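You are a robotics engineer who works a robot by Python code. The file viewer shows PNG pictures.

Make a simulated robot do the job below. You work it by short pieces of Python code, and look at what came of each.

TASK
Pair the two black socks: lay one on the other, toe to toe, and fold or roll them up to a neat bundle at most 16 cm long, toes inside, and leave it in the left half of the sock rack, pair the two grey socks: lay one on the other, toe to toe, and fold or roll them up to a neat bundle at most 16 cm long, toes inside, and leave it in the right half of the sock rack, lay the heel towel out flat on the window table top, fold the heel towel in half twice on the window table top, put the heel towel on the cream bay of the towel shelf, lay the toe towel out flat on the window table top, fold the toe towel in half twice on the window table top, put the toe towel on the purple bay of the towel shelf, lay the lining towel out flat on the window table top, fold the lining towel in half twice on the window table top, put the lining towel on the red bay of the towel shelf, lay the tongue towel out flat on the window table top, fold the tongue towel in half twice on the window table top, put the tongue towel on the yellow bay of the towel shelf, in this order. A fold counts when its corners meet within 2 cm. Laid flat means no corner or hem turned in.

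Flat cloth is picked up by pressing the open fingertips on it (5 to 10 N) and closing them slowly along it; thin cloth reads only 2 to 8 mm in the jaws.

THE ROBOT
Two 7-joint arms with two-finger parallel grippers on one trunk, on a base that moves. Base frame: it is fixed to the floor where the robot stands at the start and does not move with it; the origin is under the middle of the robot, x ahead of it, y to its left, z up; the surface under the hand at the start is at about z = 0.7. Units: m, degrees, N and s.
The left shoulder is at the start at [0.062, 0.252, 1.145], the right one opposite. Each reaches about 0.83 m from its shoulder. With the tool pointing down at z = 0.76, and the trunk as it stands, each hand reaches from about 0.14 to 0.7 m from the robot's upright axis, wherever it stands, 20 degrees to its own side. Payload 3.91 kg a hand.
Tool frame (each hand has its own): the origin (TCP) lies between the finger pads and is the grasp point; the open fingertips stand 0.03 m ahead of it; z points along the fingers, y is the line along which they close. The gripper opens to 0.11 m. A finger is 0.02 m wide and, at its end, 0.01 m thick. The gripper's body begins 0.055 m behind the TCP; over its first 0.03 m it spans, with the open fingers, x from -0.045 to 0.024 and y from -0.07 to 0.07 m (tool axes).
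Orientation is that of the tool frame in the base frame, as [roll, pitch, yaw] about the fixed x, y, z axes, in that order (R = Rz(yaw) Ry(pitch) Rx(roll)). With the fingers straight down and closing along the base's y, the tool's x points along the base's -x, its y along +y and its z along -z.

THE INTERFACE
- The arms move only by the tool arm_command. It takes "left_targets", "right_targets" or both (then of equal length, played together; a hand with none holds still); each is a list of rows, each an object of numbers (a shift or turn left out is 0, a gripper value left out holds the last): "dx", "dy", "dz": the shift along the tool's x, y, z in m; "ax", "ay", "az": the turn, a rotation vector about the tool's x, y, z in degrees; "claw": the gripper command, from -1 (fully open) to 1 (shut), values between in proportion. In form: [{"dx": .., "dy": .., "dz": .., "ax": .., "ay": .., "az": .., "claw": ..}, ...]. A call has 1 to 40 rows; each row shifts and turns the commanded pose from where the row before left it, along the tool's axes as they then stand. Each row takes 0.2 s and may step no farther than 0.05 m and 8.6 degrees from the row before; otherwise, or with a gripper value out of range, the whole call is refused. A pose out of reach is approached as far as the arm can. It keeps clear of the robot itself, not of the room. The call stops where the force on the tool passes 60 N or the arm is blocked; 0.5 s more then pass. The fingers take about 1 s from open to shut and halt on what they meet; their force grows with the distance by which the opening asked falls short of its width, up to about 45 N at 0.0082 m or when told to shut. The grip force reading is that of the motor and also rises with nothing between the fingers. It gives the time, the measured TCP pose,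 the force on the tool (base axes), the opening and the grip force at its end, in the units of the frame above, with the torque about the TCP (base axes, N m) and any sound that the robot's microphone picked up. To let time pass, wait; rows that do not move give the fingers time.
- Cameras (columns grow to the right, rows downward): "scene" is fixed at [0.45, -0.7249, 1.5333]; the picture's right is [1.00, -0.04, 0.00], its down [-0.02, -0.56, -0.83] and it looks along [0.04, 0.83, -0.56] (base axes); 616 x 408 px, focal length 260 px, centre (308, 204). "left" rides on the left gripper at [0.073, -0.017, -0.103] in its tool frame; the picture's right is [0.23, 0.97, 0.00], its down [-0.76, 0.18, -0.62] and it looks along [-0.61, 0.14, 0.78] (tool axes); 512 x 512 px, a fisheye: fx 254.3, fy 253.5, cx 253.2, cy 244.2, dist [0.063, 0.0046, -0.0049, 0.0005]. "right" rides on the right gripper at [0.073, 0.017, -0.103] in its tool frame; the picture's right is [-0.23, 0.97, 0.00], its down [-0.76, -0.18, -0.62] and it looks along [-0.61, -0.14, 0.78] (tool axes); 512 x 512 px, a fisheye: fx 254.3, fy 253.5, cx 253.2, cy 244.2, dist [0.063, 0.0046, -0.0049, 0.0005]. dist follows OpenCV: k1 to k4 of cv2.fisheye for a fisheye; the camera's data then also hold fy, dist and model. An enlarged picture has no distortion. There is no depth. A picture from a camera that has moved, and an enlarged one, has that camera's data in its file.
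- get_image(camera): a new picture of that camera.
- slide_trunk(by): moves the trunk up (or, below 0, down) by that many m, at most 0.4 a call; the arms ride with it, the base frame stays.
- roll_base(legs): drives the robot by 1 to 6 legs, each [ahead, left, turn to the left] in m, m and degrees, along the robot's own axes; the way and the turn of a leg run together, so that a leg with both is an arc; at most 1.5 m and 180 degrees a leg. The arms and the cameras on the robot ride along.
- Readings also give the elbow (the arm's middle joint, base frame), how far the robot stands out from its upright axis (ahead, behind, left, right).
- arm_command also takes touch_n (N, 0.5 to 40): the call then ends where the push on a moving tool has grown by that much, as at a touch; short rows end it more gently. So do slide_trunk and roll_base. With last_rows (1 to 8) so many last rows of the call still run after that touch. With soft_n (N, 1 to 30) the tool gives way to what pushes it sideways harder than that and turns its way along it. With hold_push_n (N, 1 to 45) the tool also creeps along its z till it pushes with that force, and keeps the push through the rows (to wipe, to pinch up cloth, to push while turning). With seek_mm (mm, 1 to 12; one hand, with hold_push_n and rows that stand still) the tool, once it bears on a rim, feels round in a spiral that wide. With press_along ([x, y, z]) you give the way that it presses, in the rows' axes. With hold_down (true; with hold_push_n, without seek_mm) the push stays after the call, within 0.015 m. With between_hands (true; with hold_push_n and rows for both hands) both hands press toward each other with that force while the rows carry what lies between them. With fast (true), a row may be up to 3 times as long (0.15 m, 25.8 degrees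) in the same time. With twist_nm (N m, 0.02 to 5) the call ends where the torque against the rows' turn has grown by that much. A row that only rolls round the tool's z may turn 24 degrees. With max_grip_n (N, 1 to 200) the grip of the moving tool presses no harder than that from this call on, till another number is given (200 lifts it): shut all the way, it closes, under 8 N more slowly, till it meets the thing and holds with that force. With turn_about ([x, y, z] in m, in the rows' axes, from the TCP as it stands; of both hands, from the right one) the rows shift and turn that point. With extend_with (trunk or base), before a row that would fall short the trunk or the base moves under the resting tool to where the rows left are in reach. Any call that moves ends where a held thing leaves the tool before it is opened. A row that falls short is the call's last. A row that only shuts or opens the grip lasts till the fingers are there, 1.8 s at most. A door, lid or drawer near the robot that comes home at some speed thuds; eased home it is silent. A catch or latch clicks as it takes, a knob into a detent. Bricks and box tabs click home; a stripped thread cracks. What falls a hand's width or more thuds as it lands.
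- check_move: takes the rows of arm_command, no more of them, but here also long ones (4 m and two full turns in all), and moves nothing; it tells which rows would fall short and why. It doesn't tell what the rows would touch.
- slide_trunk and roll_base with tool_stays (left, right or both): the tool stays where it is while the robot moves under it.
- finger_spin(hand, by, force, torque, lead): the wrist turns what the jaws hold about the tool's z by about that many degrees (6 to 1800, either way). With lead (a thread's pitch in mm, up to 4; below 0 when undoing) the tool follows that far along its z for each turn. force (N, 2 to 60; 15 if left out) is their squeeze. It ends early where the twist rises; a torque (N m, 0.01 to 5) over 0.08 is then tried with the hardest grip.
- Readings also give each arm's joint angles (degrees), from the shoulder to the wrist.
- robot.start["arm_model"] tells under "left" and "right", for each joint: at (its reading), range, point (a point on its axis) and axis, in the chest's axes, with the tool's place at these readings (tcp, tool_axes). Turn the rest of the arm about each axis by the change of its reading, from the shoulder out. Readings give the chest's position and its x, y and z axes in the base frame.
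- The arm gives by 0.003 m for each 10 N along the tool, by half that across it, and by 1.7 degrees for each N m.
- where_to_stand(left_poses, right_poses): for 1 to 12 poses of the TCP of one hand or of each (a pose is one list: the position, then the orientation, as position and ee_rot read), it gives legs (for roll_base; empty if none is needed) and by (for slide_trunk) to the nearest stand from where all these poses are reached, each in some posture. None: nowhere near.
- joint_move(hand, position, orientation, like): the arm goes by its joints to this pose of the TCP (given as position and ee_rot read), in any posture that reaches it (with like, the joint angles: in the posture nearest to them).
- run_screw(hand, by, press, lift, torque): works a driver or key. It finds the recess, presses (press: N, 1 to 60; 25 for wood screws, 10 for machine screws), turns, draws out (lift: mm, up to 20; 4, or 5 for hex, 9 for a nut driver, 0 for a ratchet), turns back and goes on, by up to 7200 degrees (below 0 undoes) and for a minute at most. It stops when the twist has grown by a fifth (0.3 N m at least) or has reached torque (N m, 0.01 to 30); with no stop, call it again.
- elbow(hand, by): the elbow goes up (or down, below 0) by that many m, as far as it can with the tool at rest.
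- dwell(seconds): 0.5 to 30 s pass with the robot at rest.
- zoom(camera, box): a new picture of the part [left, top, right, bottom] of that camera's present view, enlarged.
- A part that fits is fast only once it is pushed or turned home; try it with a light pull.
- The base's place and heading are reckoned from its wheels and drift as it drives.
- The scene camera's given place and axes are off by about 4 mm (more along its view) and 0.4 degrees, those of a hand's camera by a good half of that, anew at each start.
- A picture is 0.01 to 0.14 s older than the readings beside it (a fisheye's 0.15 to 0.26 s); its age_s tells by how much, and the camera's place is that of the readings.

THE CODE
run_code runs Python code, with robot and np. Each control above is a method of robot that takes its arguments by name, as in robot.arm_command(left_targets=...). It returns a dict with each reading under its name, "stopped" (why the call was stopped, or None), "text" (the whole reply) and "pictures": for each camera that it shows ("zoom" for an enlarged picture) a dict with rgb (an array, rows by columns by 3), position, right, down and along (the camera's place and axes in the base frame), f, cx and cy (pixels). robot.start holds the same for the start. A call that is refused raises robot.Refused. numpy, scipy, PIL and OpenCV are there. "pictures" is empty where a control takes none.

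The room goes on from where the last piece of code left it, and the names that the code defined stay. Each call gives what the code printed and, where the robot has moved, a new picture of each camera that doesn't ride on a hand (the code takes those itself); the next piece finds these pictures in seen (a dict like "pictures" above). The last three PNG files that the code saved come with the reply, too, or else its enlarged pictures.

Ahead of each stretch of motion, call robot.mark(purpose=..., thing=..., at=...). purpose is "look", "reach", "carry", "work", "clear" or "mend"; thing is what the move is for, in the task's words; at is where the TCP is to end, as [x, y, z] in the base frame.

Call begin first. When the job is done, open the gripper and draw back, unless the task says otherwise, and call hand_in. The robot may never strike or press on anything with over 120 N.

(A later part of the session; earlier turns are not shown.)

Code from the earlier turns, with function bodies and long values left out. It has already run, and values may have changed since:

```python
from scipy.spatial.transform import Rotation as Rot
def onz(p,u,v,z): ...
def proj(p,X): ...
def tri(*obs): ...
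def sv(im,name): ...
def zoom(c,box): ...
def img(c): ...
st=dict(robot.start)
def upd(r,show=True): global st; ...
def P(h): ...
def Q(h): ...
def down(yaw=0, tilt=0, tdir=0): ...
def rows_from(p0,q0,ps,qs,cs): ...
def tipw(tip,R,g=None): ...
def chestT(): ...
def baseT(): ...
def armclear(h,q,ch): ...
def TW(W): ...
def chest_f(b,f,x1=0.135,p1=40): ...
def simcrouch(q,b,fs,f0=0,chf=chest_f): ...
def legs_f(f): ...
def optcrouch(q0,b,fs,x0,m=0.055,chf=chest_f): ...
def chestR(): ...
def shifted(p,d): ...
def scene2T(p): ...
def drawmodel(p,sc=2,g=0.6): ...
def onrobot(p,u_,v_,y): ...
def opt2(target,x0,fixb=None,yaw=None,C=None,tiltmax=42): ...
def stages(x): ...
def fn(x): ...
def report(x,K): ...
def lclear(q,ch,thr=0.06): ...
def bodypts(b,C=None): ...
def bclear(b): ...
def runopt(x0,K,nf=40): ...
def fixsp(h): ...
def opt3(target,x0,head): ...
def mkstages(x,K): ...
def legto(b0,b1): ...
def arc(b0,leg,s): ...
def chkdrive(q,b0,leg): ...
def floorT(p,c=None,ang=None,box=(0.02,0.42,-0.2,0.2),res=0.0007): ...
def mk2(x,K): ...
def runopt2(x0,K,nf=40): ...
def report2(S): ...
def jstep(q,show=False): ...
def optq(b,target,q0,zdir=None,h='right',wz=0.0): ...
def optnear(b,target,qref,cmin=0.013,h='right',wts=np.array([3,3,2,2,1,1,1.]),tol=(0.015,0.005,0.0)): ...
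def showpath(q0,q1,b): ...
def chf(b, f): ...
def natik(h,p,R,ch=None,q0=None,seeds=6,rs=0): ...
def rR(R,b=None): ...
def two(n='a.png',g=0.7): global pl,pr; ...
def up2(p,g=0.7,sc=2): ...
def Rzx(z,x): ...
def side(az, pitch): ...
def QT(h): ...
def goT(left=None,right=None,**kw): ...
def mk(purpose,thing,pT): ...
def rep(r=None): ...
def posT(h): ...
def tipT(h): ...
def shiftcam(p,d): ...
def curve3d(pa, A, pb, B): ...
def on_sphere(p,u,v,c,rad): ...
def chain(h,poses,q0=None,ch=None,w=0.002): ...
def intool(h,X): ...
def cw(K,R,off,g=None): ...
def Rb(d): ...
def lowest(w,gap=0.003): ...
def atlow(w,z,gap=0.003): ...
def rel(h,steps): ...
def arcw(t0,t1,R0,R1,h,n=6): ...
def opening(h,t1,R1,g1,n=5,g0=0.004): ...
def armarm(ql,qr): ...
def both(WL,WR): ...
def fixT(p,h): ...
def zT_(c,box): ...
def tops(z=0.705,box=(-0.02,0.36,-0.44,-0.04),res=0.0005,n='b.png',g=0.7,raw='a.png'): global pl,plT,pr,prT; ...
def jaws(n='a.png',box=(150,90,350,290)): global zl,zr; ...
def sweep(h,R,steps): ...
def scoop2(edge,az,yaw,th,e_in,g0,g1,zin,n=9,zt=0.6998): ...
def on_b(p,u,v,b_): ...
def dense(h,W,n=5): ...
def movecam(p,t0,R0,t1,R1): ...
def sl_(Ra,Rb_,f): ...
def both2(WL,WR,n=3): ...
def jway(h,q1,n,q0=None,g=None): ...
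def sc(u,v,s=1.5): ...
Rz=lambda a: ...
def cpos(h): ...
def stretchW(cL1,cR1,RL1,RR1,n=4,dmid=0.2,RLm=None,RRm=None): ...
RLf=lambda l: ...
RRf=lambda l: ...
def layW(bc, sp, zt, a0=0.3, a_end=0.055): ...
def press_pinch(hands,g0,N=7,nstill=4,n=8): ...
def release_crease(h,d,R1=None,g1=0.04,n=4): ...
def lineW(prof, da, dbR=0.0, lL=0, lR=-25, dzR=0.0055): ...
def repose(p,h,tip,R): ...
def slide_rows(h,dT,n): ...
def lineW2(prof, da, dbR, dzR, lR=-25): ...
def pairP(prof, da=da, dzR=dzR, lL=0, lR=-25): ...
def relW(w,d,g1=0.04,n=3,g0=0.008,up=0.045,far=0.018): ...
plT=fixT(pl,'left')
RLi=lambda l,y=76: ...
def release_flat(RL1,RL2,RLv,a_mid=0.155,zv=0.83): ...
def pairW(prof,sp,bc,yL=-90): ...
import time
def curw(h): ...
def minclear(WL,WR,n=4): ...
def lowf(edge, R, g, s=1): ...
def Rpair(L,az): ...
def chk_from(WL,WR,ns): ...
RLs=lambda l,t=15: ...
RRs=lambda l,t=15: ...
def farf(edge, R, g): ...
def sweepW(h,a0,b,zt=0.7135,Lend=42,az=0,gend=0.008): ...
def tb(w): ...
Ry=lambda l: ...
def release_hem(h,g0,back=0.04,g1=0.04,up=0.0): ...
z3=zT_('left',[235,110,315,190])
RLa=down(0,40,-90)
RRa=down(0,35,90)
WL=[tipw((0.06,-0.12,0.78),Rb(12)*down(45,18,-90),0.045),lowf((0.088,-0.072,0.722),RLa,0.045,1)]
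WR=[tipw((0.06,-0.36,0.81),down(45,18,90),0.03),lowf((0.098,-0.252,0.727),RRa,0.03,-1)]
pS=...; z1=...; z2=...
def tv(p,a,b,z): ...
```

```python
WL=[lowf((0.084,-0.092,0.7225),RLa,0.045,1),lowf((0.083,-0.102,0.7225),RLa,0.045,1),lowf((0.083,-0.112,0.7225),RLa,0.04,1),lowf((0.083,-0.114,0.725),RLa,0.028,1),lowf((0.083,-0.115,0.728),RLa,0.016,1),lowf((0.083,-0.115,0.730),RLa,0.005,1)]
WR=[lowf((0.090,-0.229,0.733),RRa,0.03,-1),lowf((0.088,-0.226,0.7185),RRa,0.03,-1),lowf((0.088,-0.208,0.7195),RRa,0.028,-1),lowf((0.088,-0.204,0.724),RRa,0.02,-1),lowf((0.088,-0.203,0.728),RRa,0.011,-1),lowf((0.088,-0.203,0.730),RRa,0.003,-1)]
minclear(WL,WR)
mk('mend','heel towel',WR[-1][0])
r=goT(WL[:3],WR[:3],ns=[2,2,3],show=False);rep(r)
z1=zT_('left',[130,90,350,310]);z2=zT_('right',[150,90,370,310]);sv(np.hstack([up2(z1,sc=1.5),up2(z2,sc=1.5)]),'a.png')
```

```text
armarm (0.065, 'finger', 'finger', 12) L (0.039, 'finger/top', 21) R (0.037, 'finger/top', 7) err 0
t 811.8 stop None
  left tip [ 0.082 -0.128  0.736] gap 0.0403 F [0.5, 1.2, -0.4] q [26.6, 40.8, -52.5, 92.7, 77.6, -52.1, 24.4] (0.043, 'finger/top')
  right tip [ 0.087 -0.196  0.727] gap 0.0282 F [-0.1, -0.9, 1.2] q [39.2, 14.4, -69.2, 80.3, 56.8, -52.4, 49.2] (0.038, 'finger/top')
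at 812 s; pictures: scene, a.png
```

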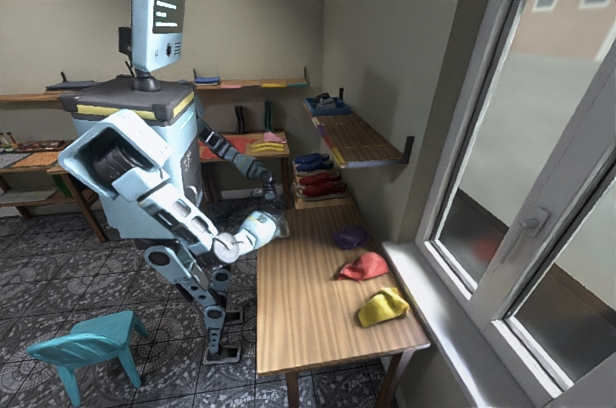

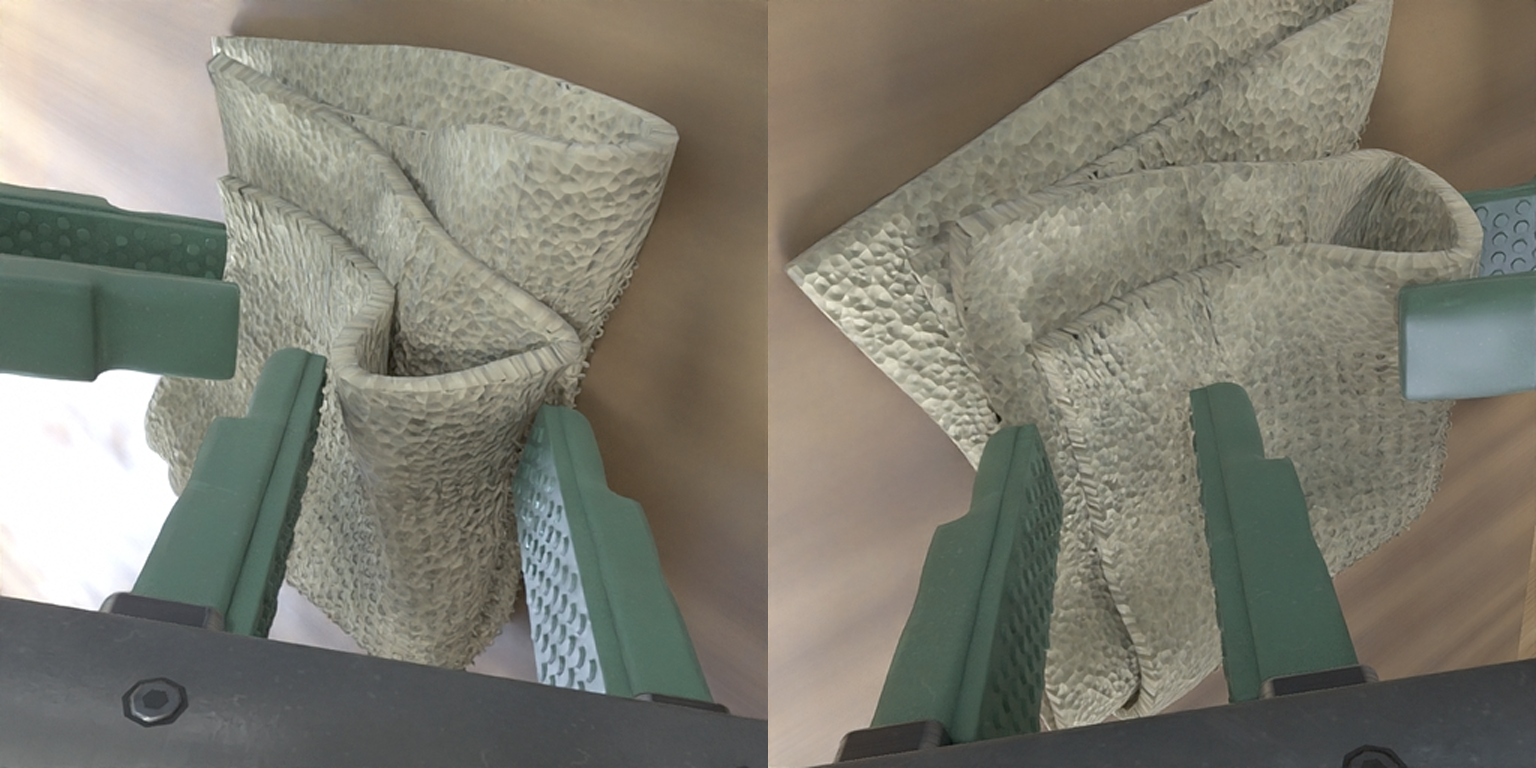

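```python
WL=[lowf((0.081,-0.111,0.724),RLa,0.028,1),lowf((0.081,-0.112,0.727),RLa,0.016,1),lowf((0.081,-0.113,0.729),RLa,0.005,1),lowf((0.081,-0.113,0.729),RLa,0.005,1)[:2]+(0.0,),lowf((0.079,-0.126,0.731),RLa,0.005,1)[:2]+(None,)]
r=goT(WL,None,ns=[1,1,1,2,3],show=False);rep(r)
z1=zT_('left',[130,90,350,310]);z2=zT_('right',[150,90,370,310]);sv(np.hstack([up2(z1,sc=1.5),up2(z2,sc=1.5)]),'a.png')
```

```text
t 818.7 stop None
  left tip [ 0.08  -0.128  0.732] gap 0.0079 F [0.4, 0.5, 0.5] q [25.8, 40.7, -52.0, 91.8, 79.0, -51.5, 22.4] (0.039, 'finger/top')
  right tip [ 0.087 -0.196  0.727] gap 0.0281 F [-1.2, -0.6, 0.6] q [39.1, 14.4, -69.2, 80.3, 56.7, -52.4, 49.1] (0.038, 'finger/top')
at 819 s; pictures: scene, a.png
```

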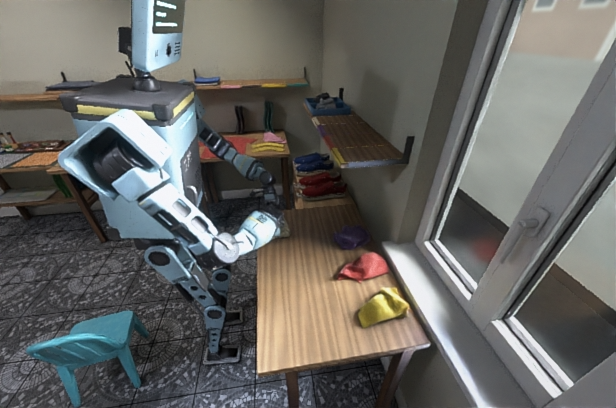

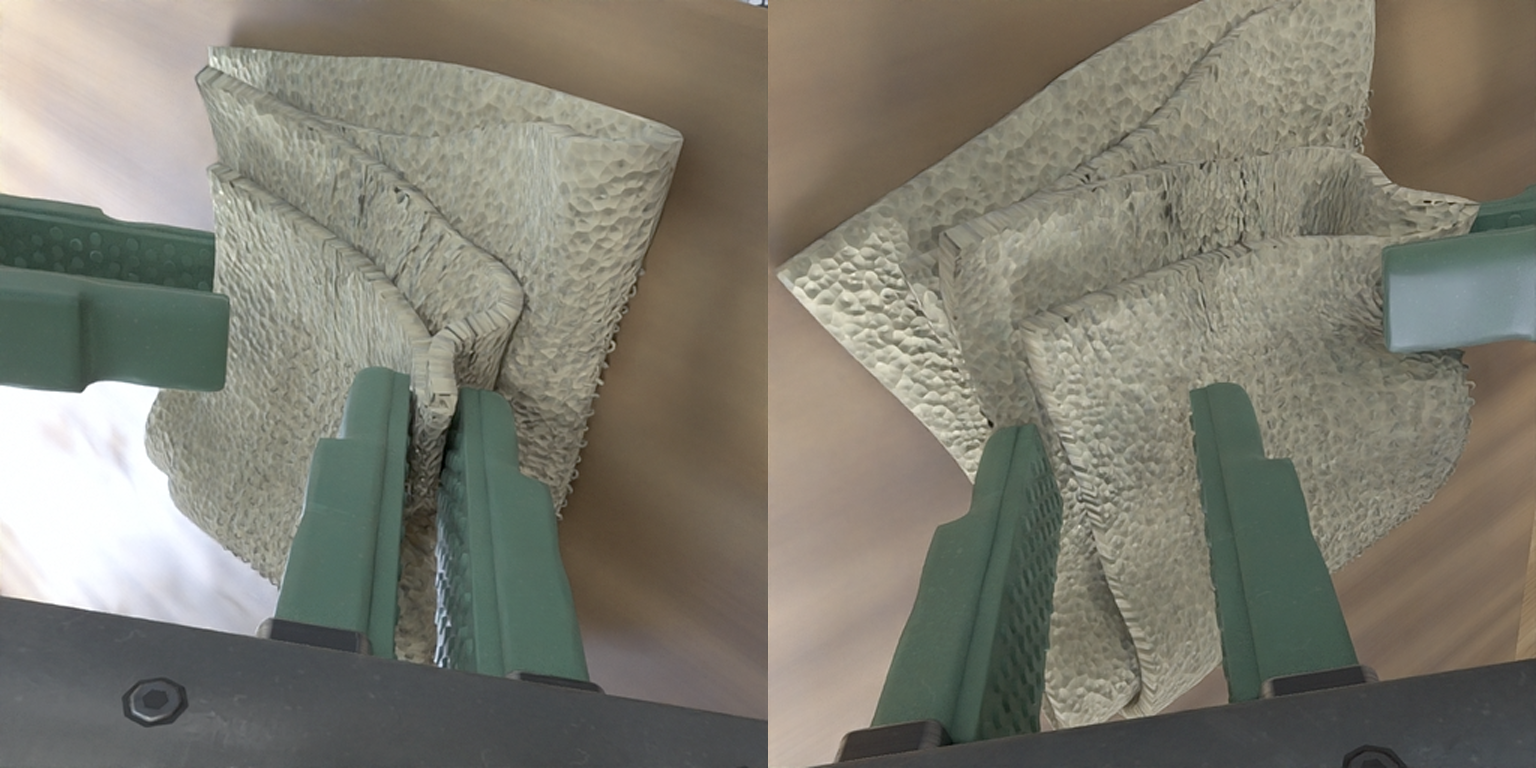

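```python
t=tipT('left')
WL=[tipw(t+[-0.006,-0.008,0.014],QT('left'))];WR=[lowf((0.088,-0.200,0.7185),RRa,0.028,-1)]
minclear(WL,WR)
r=goT(WL,WR,ns=[4],show=False);rep(r)
z1=zT_('left',[130,90,350,310]);z2=zT_('right',[150,90,370,310]);sv(np.hstack([up2(z1,sc=1.5),up2(z2,sc=1.5)]),'a.png')
```

```text
armarm (0.051, 'finger', 'finger', 3) L (0.042, 'finger/top', 0) R (0.037, 'finger/top', 0) err 0
t 819.9 stop None
  left tip [ 0.073 -0.134  0.746] gap 0.0079 F [0.6, 1.3, -0.2] q [25.5, 41.8, -52.1, 96.0, 77.0, -51.9, 26.5] (0.053, 'finger/top')
  right tip [ 0.087 -0.188  0.727] gap 0.0281 F [-0.1, 0.2, 0.3] q [39.4, 13.1, -69.3, 79.2, 56.4, -52.3, 49.2] (0.039, 'finger/top')
at 820 s; pictures: scene, a.png
```

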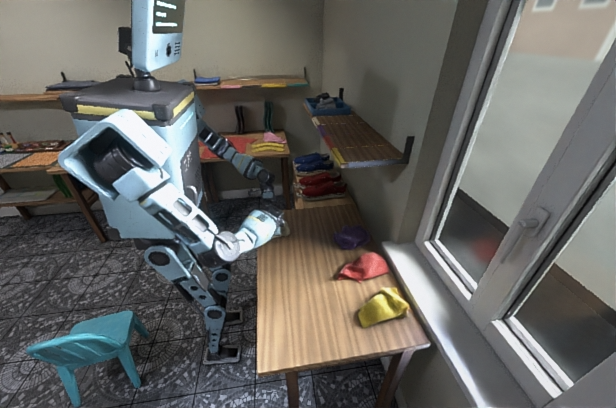

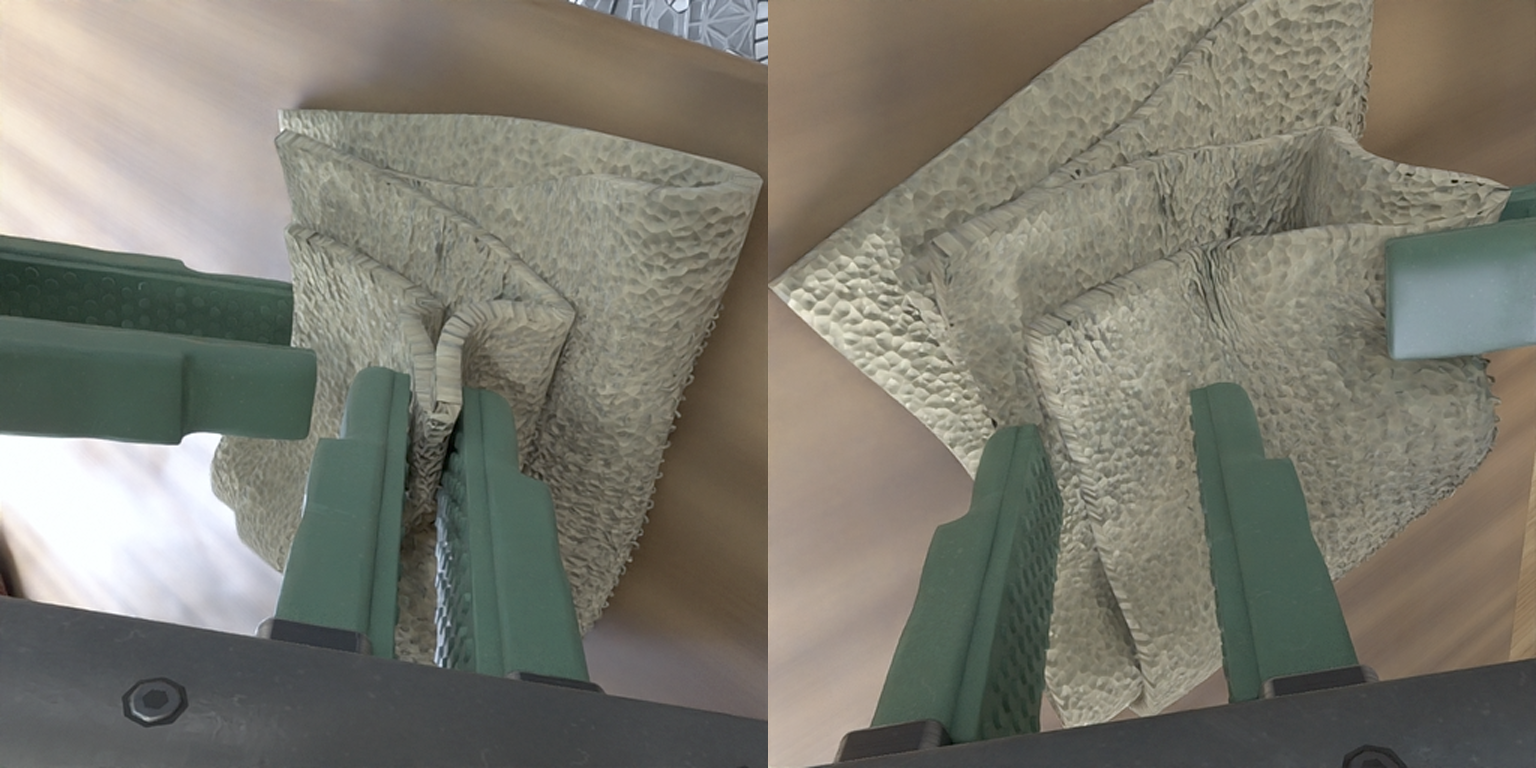

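```python
print('bottom crease end',[onz(z1,758/1.5,182/1.5,z).round(4) for z in(0.708,0.715)])
print('top crease end',tri((z1,440/1.5,420/1.5),(z2,(1505-768)/1.5,192/1.5)))
print('c1',tri((z1,290/1.5,230/1.5),(z2,(1028-768)/1.5,333/1.5)))
print('c2',tri((z1,280/1.5,137/1.5),(z2,(932-768)/1.5,245/1.5)))
print('c4',tri((z1,281/1.5,112/1.5),(z2,(771-768)/1.5,287/1.5)))
print('c3',[onz(z2,(903-768)/1.5,252/1.5,z).round(4) for z in(0.708,0.714)])
```

```text
bottom crease end [array([ 0.0188, -0.1039,  0.708 ]), array([ 0.018 , -0.1018,  0.715 ])]
top crease end (array([ 0.0586, -0.1189,  0.7632]), [0.0008, 0.0008])
c1 (array([ 0.0586, -0.1977,  0.727 ]), [0.001, 0.001])
c2 (array([ 0.0407, -0.2075,  0.7241]), [0.0014, 0.0014])
c4 (array([ 0.0412, -0.2301,  0.7047]), [0.001, 0.001])
c3 [array([ 0.0422, -0.2078,  0.708 ]), array([ 0.0408, -0.2095,  0.714 ])]
at 820 s; pictures: none, as the robot has not moved
```

```python
print(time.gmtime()[3:5])
t=tipT('left');tr=tipT('right')
WL=[tipw(t+[0,0.006,-0.004],QT('left'),0.035),tipw(t+[0,0.03,0.02],QT('left')),tipw((0.08,-0.05,0.81),down(-20,25,-90))]
WR=[tipw(tr+[0,-0.004,0.008],QT('right')),tipw(tr+[-0.01,-0.02,0.025],QT('right')),tipw((0.02,-0.245,0.765),down(-45,35,45),0.032)]
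minclear(WL,WR)
mk('mend','heel towel',WR[-1][0])
r=goT(WL,WR,ns=[2,2,6],show=False);rep(r)
upd(robot.dwell(seconds=0.8),False)
z1=zT_('left',[100,90,320,310]);z2=zT_('right',[150,90,370,310]);sv(np.hstack([up2(z1,sc=1.5),up2(z2,sc=1.5)]),'a.png')
```

```text
(22, 45)
armarm (0.054, 'finger', 'finger', 0) L (0.049, 'finger/top', 2) R (0.039, 'finger/top', 0) err 0
t 822.4 stop None
  left tip [ 0.079 -0.052  0.81 ] gap 0.035 F [-0.1, -0.1, 0.0] q [32.7, 54.0, -52.7, 110.2, 69.7, -65.0, 22.3] (0.129, 'finger/top')
  right tip [ 0.02  -0.243  0.765] gap 0.0324 F [0.7, 0.3, -0.3] q [11.6, 19.4, -58.5, 112.5, 3.3, -63.6, 107.2] (0.077, 'finger/top')
at 823 s; pictures: scene, a.png
```

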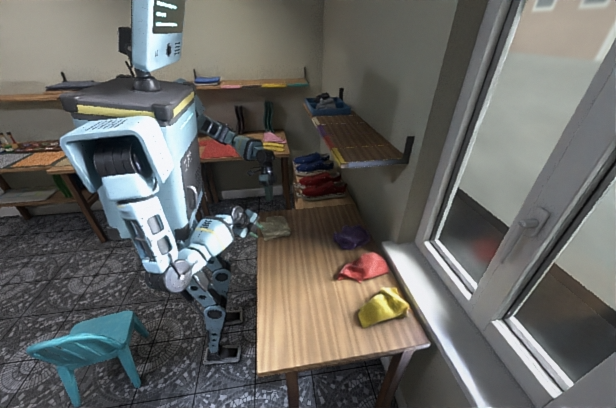

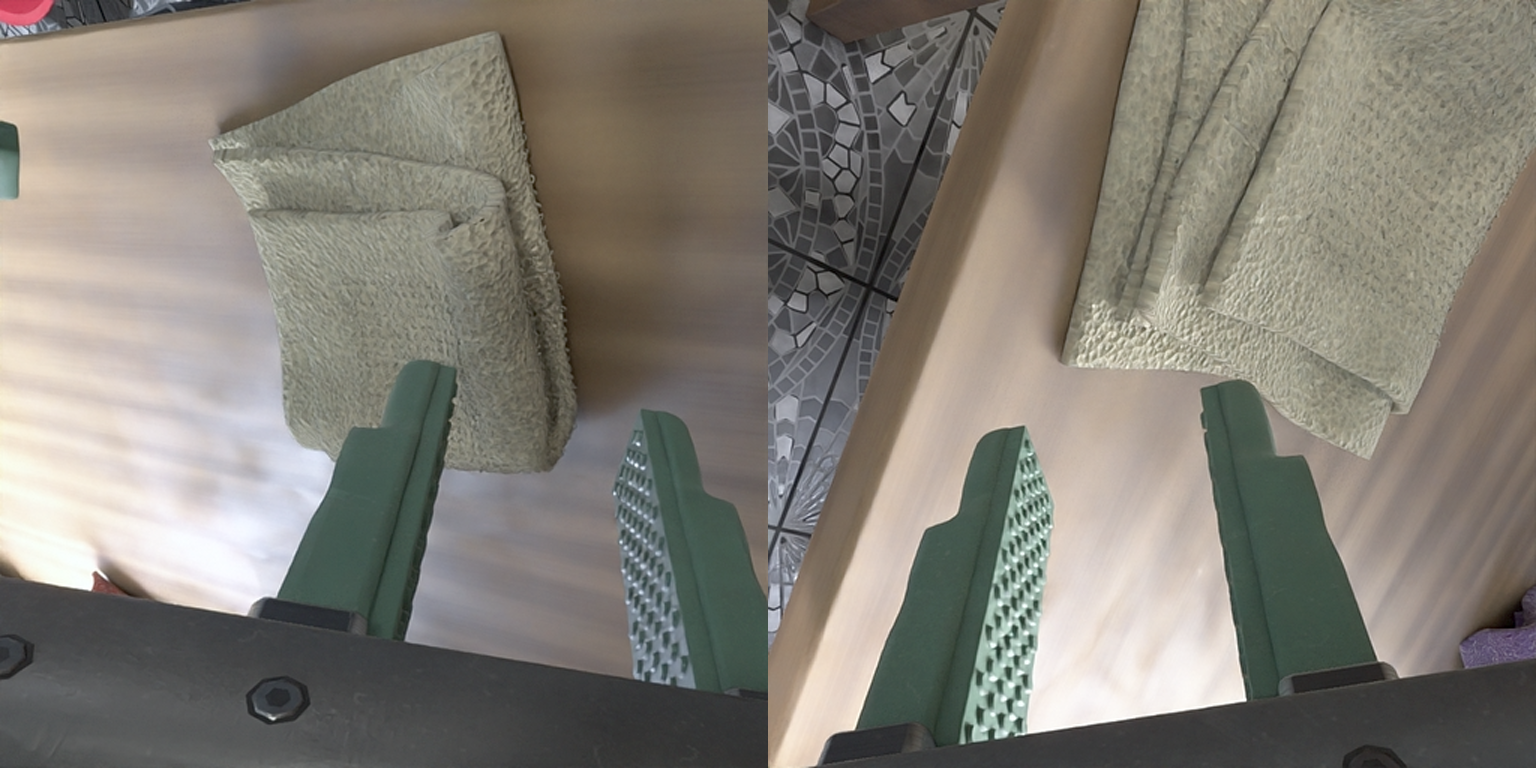

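```python
z3=zT_('left',[145,105,205,165]);z4=zT_('right',[225,150,295,220]);sv(np.hstack([up2(z3,sc=1.5),up2(z4,sc=1.5)]),'a.png')
```

```text
at 823 s; pictures: a.png
```

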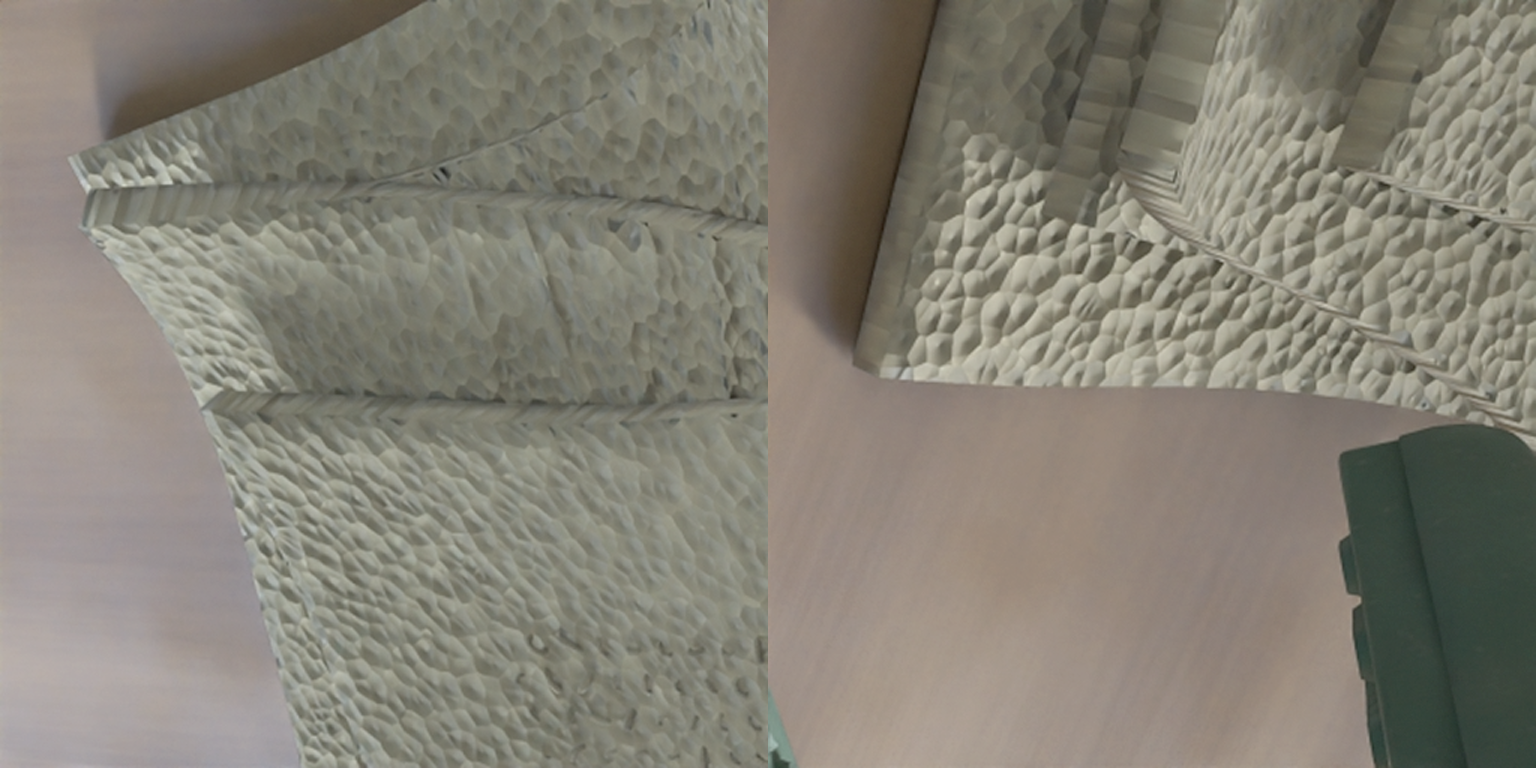

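```python
c2=tri((z3,87/1.5,210/1.5),(z4,(1148-768)/1.5,170/1.5));print('2',c2)
print('1',tri((z3,207/1.5,400/1.5),(z4,(1355-768)/1.5,162/1.5)))
print('4',tri((z3,72/1.5,160/1.5),(z4,(866-768)/1.5,365/1.5)))
print('3',[onz(z4,(1065-768)/1.5,210/1.5,z).round(4) for z in(0.707,0.711,0.715)])
```

```text
2 (array([ 0.0405, -0.2088,  0.7263]), [0.0007, 0.0007])
1 (array([ 0.0578, -0.201 ,  0.7268]), [0.0005, 0.0005])
4 (array([ 0.0384, -0.2297,  0.7065]), [0.0001, 0.0001])
3 [array([ 0.0497, -0.2123,  0.707 ]), array([ 0.0469, -0.2127,  0.711 ]), array([ 0.044 , -0.2131,  0.715 ])]
at 823 s; pictures: none, as the robot has not moved
```

```python
K=np.array([0.0405,-0.2088,0.7263]);dd=np.array([0.707,0.707,0]);Rg=down(-45,35,45);s=1 if Rg.apply([0,1,0])[2]<0 else -1
def E(e,z): p=K+dd*e;p[2]=z;return p
WR=[lowf(E(-0.014,0.722),Rg,0.028,s),lowf(E(0.001,0.7195),Rg,0.028,s),lowf(E(0.010,0.7205),Rg,0.024,s),lowf(E(0.011,0.724),Rg,0.014,s),lowf(E(0.011,0.727),Rg,0.003,s),lowf(E(0.011,0.727),Rg,0.003,s)[:2]+(0.0,)]
mk('mend','heel towel',WR[-1][0])
r=goT(None,WR,ns=[3,2,2,1,1,2],show=False);rep(r)
z1=zT_('left',[100,90,320,310]);z2=zT_('right',[190,120,330,260]);sv(np.hstack([up2(z1,sc=1.5),up2(z2,sc=1.5)]),'a.png')
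```

```text
t 830.5 stop None
  left tip [ 0.079 -0.052  0.81 ] gap 0.035 F [0.4, -0.1, 1.0] q [32.6, 53.9, -52.8, 110.0, 69.7, -64.9, 22.2] (0.127, 'finger/top')
  right tip [ 0.049 -0.202  0.729] gap 0.0036 F [-0.1, 0.0, -0.3] q [15.4, 10.9, -59.5, 97.5, 2.1, -58.4, 106.8] (0.04, 'finger/top')
at 831 s; pictures: scene, a.png
```

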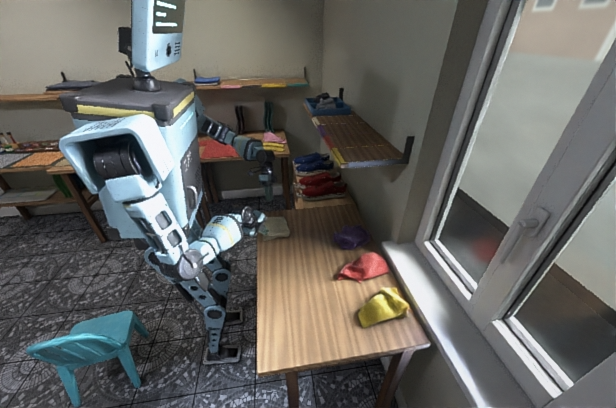

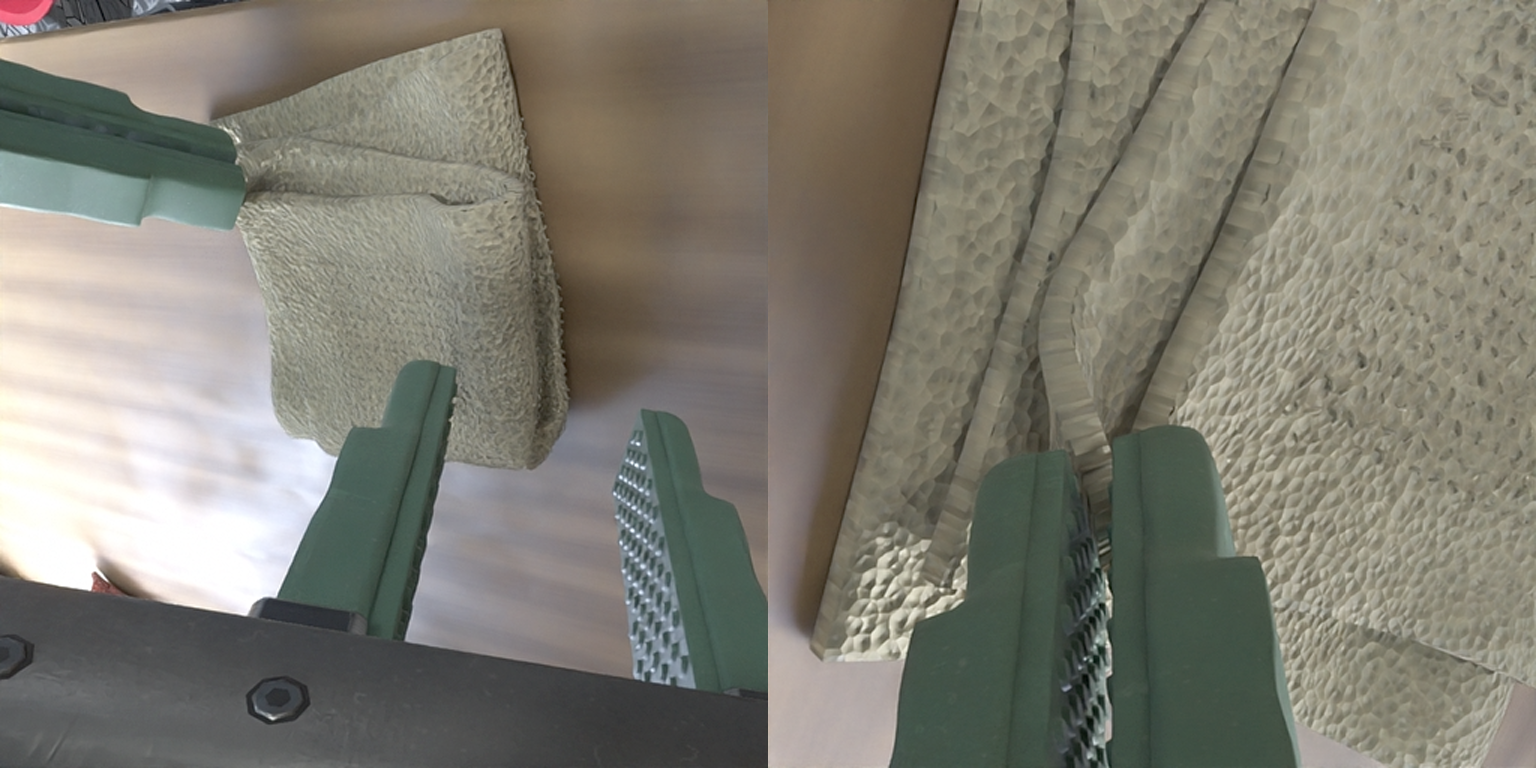

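```python
print(chestT(),st['trunk travel left (down, up)'])
def reach(h,W):
    out=[]
    for w in W:
        x=TW([w])[0];p0=P(h);q0=Q(h)
        rows=rows_from(p0,q0,[np.array(x[0])],[x[1]],[None])
        t=robot.check_move(**{h+'_targets':rows})['text'];out.append('ok' if 'every row is in reach' in t else t[:230])
    return out
ch=chestT()
def nk(h,w):
    r=natik(h,w[0],w[1]);return r
for h,w in (('right',tipw((0.276,-0.258,0.704),down(180))),('right',tipw((0.22,-0.26,0.716),Rot.from_euler('x',25,degrees=True)*down(180))),('right',tipw((0.222,-0.30,0.722),RRs(-25))),('left',tipw((0.222,-0.215,0.722),RLs(-25))),('right',tipw((-0.003,-0.30,0.704),RRs(42))),('left',tipw((-0.003,-0.215,0.704),RLs(42)))):
    print(h,nk(h,w))
```

```text
(array([-0.27687852, -0.25849161,  1.2599    ]), array([[ 0.9898442 ,  0.01758218,  0.14119218],
       [-0.01735789,  0.99981414, -0.00246327],
       [-0.1412    ,  0.        ,  0.99      ]])) [-0.51, 0.004]
right [(0.096, 0.003, array([  33.,   57.,  -45.,  137.,   41.,  -92., -119.])), (0.096, 0.003, array([  29.,   54.,  -40.,  137.,   40.,  -95., -121.])), (0.109, 0.003, array([  34.,   57.,  -47.,  137., -139.,   92.,   62.])), (0.278, 0.02, array([  10.,  -19.,   11.,  137.,  -16., -115.,  156.])), (0.278, 0.02, array([  10.,  -19.,   11.,  137.,  -16., -115.,  156.])), (0.339, 0.013, array([ 10., -19.,  11., 137., 164., 115., -24.]))]
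right [(0.122, 0.005, array([  -1.,   80.,  -23.,  139.,   59.,  -47., -131.])), (0.122, 0.005, array([ -10.,   74.,  -12.,  139.,   60.,  -53., -135.])), (0.128, 0.005, array([ -12.,   70.,   -8.,  139., -119.,   56.,   42.])), (0.128, 0.005, array([ -10.,   73.,  -10.,  139., -120.,   54.,   44.])), (0.922, 0.867, array([  -2.,   -2.,   24.,  139.,   38., -115.,  172.])), (0.922, 0.867, array([  -2.,   -2.,   24.,  139.,   38., -115.,  172.]))]
right [(0.068, 0.0, array([ 23.,  68., -30., 127.,  80., -86., -44.])), (0.068, 0.0, array([ 23.,  68., -30., 127.,  80., -86., -44.])), (0.075, 0.0, array([ 29.,  71., -37., 127., -98.,  82., 136.])), (0.075, 0.0, array([ 29.,  71., -37., 127., -98.,  82., 136.])), (0.087, 0.001, array([-43., 123.,  15., 127., -77.,  37., 134.])), (1.114, 1.069, array([125., -16., 147., 129., -90., -51., 172.]))]
left [(0.087, 0.001, array([ 74., -13., -88.,  82.,  70., -78.,   4.])), (0.087, 0.001, array([ 74., -13., -88.,  82.,  70., -78.,   4.])), (0.087, 0.001, array([ 74., -13., -88.,  82.,  70., -78.,   4.])), (0.087, 0.001, array([ 74., -13., -88.,  82.,  70., -78.,   4.])), (0.242, 0.007, array([  49.,  -18.,  -64.,   82., -139.,  100.,  169.])), (9.397, 9.392, array([ 11., -23., -56., 102., 164., 100., 144.]))]
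right [(0.075, 0.0, array([ -48.,   70.,  -47.,  123.,   80.,   60., -135.])), (0.075, 0.0, array([ -48.,   70.,  -47.,  123.,   80.,   60., -135.])), (0.076, 0.0, array([ -48.,   70.,  -47.,  123., -100.,  -60.,   45.])), (0.17, 0.004, array([-61., -14.,  31., 123., -73.,  49., -11.])), (0.244, 0.009, array([-63., -11.,  28., 123., 110., -46., 167.])), (3.072, 3.059, array([ -54.,  -21.,   40.,  128.,   90.,  -60., -172.]))]
left [(0.089, 0.002, array([-14., -13., -88.,  78., -83., -73.,  -1.])), (0.089, 0.002, array([-14., -13., -88.,  78., -83., -73.,  -1.])), (0.089, 0.002, array([-14., -13., -88.,  78., -83., -73.,  -1.])), (0.089, 0.002, array([-14., -13., -88.,  78., -83., -73.,  -1.])), (0.277, 0.012, array([ -42.,  -22.,  -57.,   78.,   55.,   43., -172.])), (1.371, 1.353, array([-23., -13., -78.,  82.,  90.,  62., 172.]))]
at 831 s; pictures: none, as the robot has not moved
```

```python
chH=chestT()
Rn=Rot.from_euler('y',np.degrees(np.arcsin(0.1412))+12,degrees=True)
print(st['chest axes'])
tests=(('right',tipw((0.276,-0.258,0.704),down(180))),('right',tipw((0.22,-0.26,0.716),Rot.from_euler('x',25,degrees=True)*down(180))),('right',tipw((0.222,-0.30,0.722),RRs(-25))),('left',tipw((0.222,-0.215,0.722),RLs(-25))),('right',tipw((-0.003,-0.30,0.704),RRs(42))),('left',tipw((-0.003,-0.215,0.704),RLs(42))))
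for h,w in tests:
    r=natik(h,w[0],w[1],ch=chH,seeds=3);print(h,r[0],reach(h,[w]))
```

```text
[[0.9822, 0.124, -0.1412], [-0.1252, 0.9921, 0.0], [0.1401, 0.0177, 0.99]]
right (2.985, 2.982, array([  65.,  -17.,  -90.,   11.,   72.,  -56., -148.])) ["right hand would fall short: row 1 (row 1: the arm would meet the robot's body; short by 0.095 m and 53.0 degrees; the last pose is in reach with the trunk moved by -0.1 m; with extend_with the robot looks for a place from which t"]
right (0.069, 0.0, array([  59.,    6.,  -80.,   47., -100.,   52.,   31.])) ["right hand would fall short: row 1 (row 1: the arm would meet the robot's body; short by 0.041 m and 30.0 degrees; another posture of the arm reaches the last pose; with extend_with the robot looks for a place from which the rows "]
right (3.12, 3.119, array([ 63., -10., -51.,  11.,  62., -77., -74.])) ['right hand would fall short: row 1 (row 1: the arm is stretched; short by 0.04 m and 23.0 degrees; the last pose is in reach with the trunk moved by -0.1 m; with extend_with the robot looks for a place from which the rows are in r']
left (2.533, 2.532, array([ 67.,  -7., -88.,  11., -79.,  74., 107.])) ['left hand would fall short: row 1 (row 1: the arm is stretched; short by 0.032 m and 9.0 degrees; the last pose is in reach with the trunk moved by -0.1 m; with extend_with the robot looks for a place from which the rows are in re']
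right (0.042, 0.0, array([-16.,   9., -37., 104., -26., -38., -48.])) ['ok']
left (0.042, 0.0, array([-18.,   9., -36., 105., -27., -38., -47.])) ['ok']
at 831 s; pictures: scene
```

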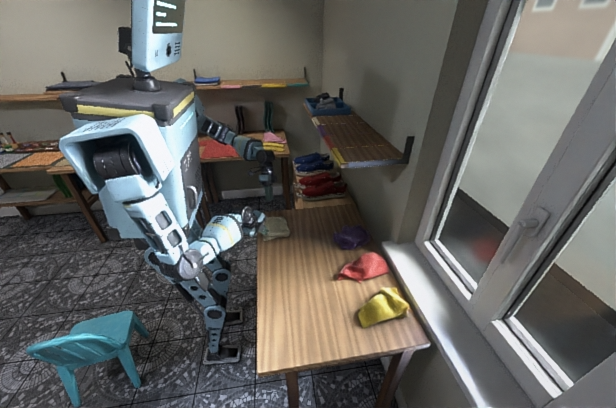

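```python
WR=[tipw((0.075,-0.215,0.80),down(-35,25,45)),tipw((0.14,-0.26,0.93),down(0,10,45)),tipw((0.19,-0.30,1.06),down(30)),tipw((0.21,-0.32,1.16),down(50))]
minclear(None,WR)
mk('mend','heel towel',WR[-1][0])
r=goT(None,WR,ns=[3,5,4,3],show=False);rep(r)
r=upd(robot.slide_trunk(by=-0.115,tool_stays='both'),False);rep(r)
print(st['trunk travel left (down, up)'],baseT())
pS=scene2T(img('scene'));u,v=proj(pS,tipT('right')+[0,0,-0.18]);
p=zoom('scene',[int(u-60),int(v-65),int(u+60),int(v+65)]);sv(up2(p,0.7,1.6),'b.png');pS=scene2T(p)
```

```text
armarm (0.108, 'body', 'body', 3) L (0.127, 'finger/top', 0) R (0.059, 'finger/top', 0) err 0
t 834.0 stop None
  left tip [ 0.079 -0.052  0.81 ] gap 0.035 F [1.0, 0.1, 0.2] q [32.5, 53.8, -52.8, 109.8, 69.8, -64.8, 22.1] (0.126, 'finger/top')
  right tip [ 0.209 -0.323  1.16 ] gap 0.0021 F [0.0, -0.2, 0.1] q [105.8, 16.6, -79.7, 81.9, 96.0, -103.1, 15.6] (0.132, 'finger/shelf')
t 836.5 stop None
  left tip [ 0.079 -0.052  0.811] gap 0.035 F [1.0, 1.1, -1.1] q [49.4, 65.0, -39.6, 134.6, 76.5, -74.9, 36.4] (0.127, 'finger/top')
  right tip [ 0.21  -0.324  1.162] gap 0.0021 F [-0.9, -0.1, -1.2] q [135.3, 15.4, -70.1, 83.2, 106.0, -115.3, 23.6] (0.134, 'finger/shelf')
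[-0.395, 0.119] [np.float64(-0.26434769654063267), np.float64(-0.25777150456384773), np.float64(-1.1000000000000014)]
at 837 s; pictures: scene, b.png
```

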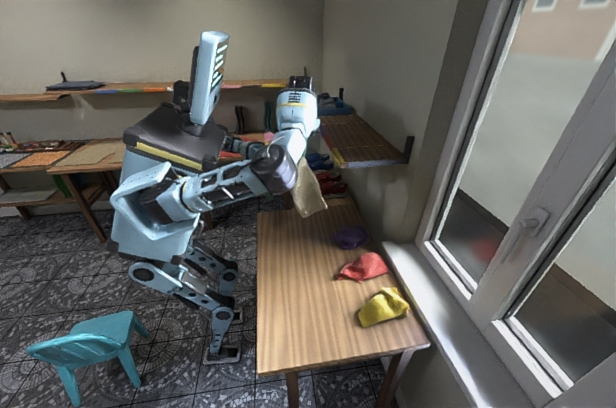

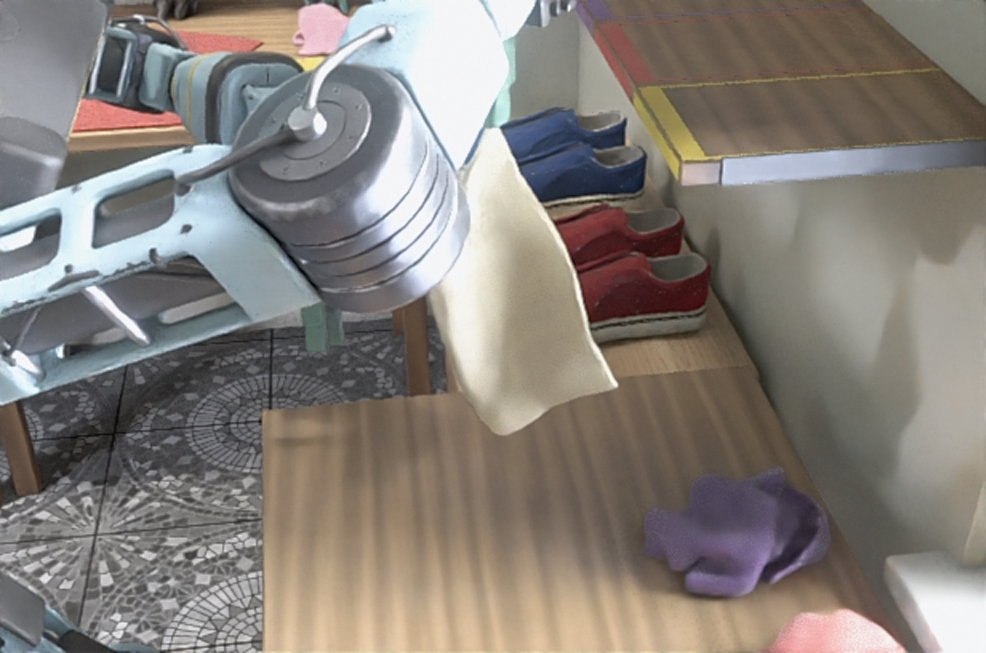

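```python
ch0=chestT();print(ch0[0])
def chat(a0,b0,ch=None):
    ch=ch0 if ch is None else ch;return (ch[0]+np.array([a0+0.2643,b0+0.2578,0]),ch[1])
def flatR(az,lean,cam='left'): return Rz(az)*Rb(lean)*down(-90 if cam=='left' else 90)
Rx=lambda d: Rot.from_euler('x',d,degrees=True)
for b0 in (-0.13,):
    c=chat(-0.2643,b0)
    for nm,h,w in (('f1 far','right',tipw((0.276,-0.145,0.704),down(180))),('f1 far0','right',tipw((0.276,-0.145,0.704),down(0))),('f1 near','left',tipw((0.059,-0.145,0.704),down(0))),
      ('f1 td R','right',tipw((0.22,-0.055,0.83),Rx(10)*down(180))),('f1 td L','left',tipw((0.003,-0.055,0.83),Rx(10)*down(0))),
      ('f1 end R','right',tipw((0.22,-0.155,0.716),Rx(28)*down(180))),('f1 end L','left',tipw((0.003,-0.155,0.716),Rx(28)*down(0))),
      ('Y0 L','left',tipw((-0.003,-0.05,0.704),RLs(42))),('Y0 R','right',tipw((-0.003,-0.135,0.704),RRs(42))),
      ('Y1 L','left',tipw((0.222,-0.05,0.722),RLs(-25))),('Y1 R','right',tipw((0.222,-0.135,0.722),RRs(-25))),
      ('pick','left',tipw((0.2,0.003,0.708),flatR(-65,70))),('shelf','left',tipw((0.345,0.24,1.127),flatR(20,75))),('shelf hi','left',tipw((0.42,0.24,1.24),flatR(20,80)))):
        r=natik(h,w[0],w[1],ch=c,seeds=3);q=r[0][2];print(nm,r[0],armclear(h,q,c)[:2])
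```

```text
[-0.21674768 -0.25978119  1.1392    ]
f1 far (0.076, 0.002, array([  80.,    2.,  -65.,   64.,   47.,  -91., -128.])) (0.032, 'finger/top')
f1 far0 (0.072, 0.0, array([ 72.,  -3., -48.,  64.,  30., -98.,  44.])) (0.034, 'finger/top')
f1 near (0.08, 0.0, array([ 73.,  13., -85., 109.,  48., -98.,  92.])) (0.03, 'finger/top')
f1 td R (0.081, 0.0, array([  87.,    0.,  -65.,   83.,   59.,  -98., -110.])) (0.085, 'fore/shelf')
f1 td L (0.097, 0.001, array([106.,  18., -99., 135.,  78., -98., 119.])) (0.156, 'finger/top')
f1 end R (0.065, 0.001, array([  66.,   21.,  -56.,   91.,   61.,  -76., -130.])) (0.03, 'finger/top')
f1 end L (0.105, 0.001, array([  97.,  -12., -114.,   94.,   79.,  -99.,  114.])) (0.028, 'finger/top')
Y0 L (0.071, 0.002, array([-16.,  13., -33., 136., -24., -50., -59.])) (0.035, 'finger/top')
Y0 R (0.051, 0.001, array([-12.,   2., -43., 128., -35., -53., -59.])) (0.035, 'finger/top')
Y1 L (0.077, 0.0, array([ 77.,  18., -58.,  69.,  77., -98., -43.])) (0.036, 'finger/top')
Y1 R (0.078, 0.0, array([ 79.,   3., -57.,  57.,  70., -98., -43.])) (0.036, 'finger/top')
pick (0.038, 0.0, array([ 38.,  47., -45.,  97., -58.,  26.,   1.])) (0.027, 'finger/top')
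shelf (0.06, 0.0, array([ 67.,  28.,  -7., 125.,  -0., -93., -63.])) (0.028, 'finger/shelf')
shelf hi (0.061, 0.0, array([ 88.,  21.,  -9., 105.,  -3., -87., -71.])) (0.063, 'finger/srack')
at 837 s; pictures: none, as the robot has not moved
```

```python
leg=legto(baseT(),[-0.2643,-0.13,-1.1]);print(leg)
mk('carry','heel towel',posT('right')+[0,0.128,0])
r=upd(robot.roll_base(legs=[leg]),False);print(baseT());rep(r)
WL=[tipw((0.07,0.03,0.88),sl_(QT('left'),side(-50,20),0.5),0.035),tipw((0.085,0.0,0.93),side(-50,20))]
minclear(WL,None);goT(WL,None,ns=[6,6],check=True)
pr=img('right');sv(up2(pr,sc=1.5),'a.png')
pS=scene2T(img('scene'));u,v=proj(pS,tipT('right')+[0,0,-0.18]);
p=zoom('scene',[int(u-55),int(v-55),int(u+55),int(v+55)]);sv(up2(p,0.7,1.6),'b.png');pS=scene2T(p)
```

```text
[-0.0024051983484477406, 0.1277488734759488, 1.3322676295501878e-15]
[np.float64(-0.2648416151010991), np.float64(-0.12938849928489488), np.float64(-1.0000000000000009)]
t 839.3 stop None
  left tip [0.079 0.075 0.811] gap 0.035 F [0.3, -0.5, -0.5] q [49.3, 65.0, -39.7, 134.5, 76.4, -74.8, 36.3] (0.158, 'finger/top')
  right tip [ 0.211 -0.197  1.16 ] gap 0.0021 F [-0.5, 0.0, 0.0] q [135.1, 15.4, -70.2, 83.2, 105.9, -115.3, 23.5] (0.133, 'finger/shelf')
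armarm (0.35, 'body', 'finger', 0) L (0.105, 'cam/top', 7) R (0.133, 'finger/shelf', 0) err 2.855
[7, 7] left hand would fall short: row 3, 4, 5, 6, 7, 8, 9 (row 3: joint 4 at its end (1 is at the shoulder); short by 0.01 m and 5.0 degrees; another posture of the arm reaches the last pose; with extend_with the robot looks for a place from which the rows are in reach)
at 842 s; pictures: scene, a.png, b.png
```

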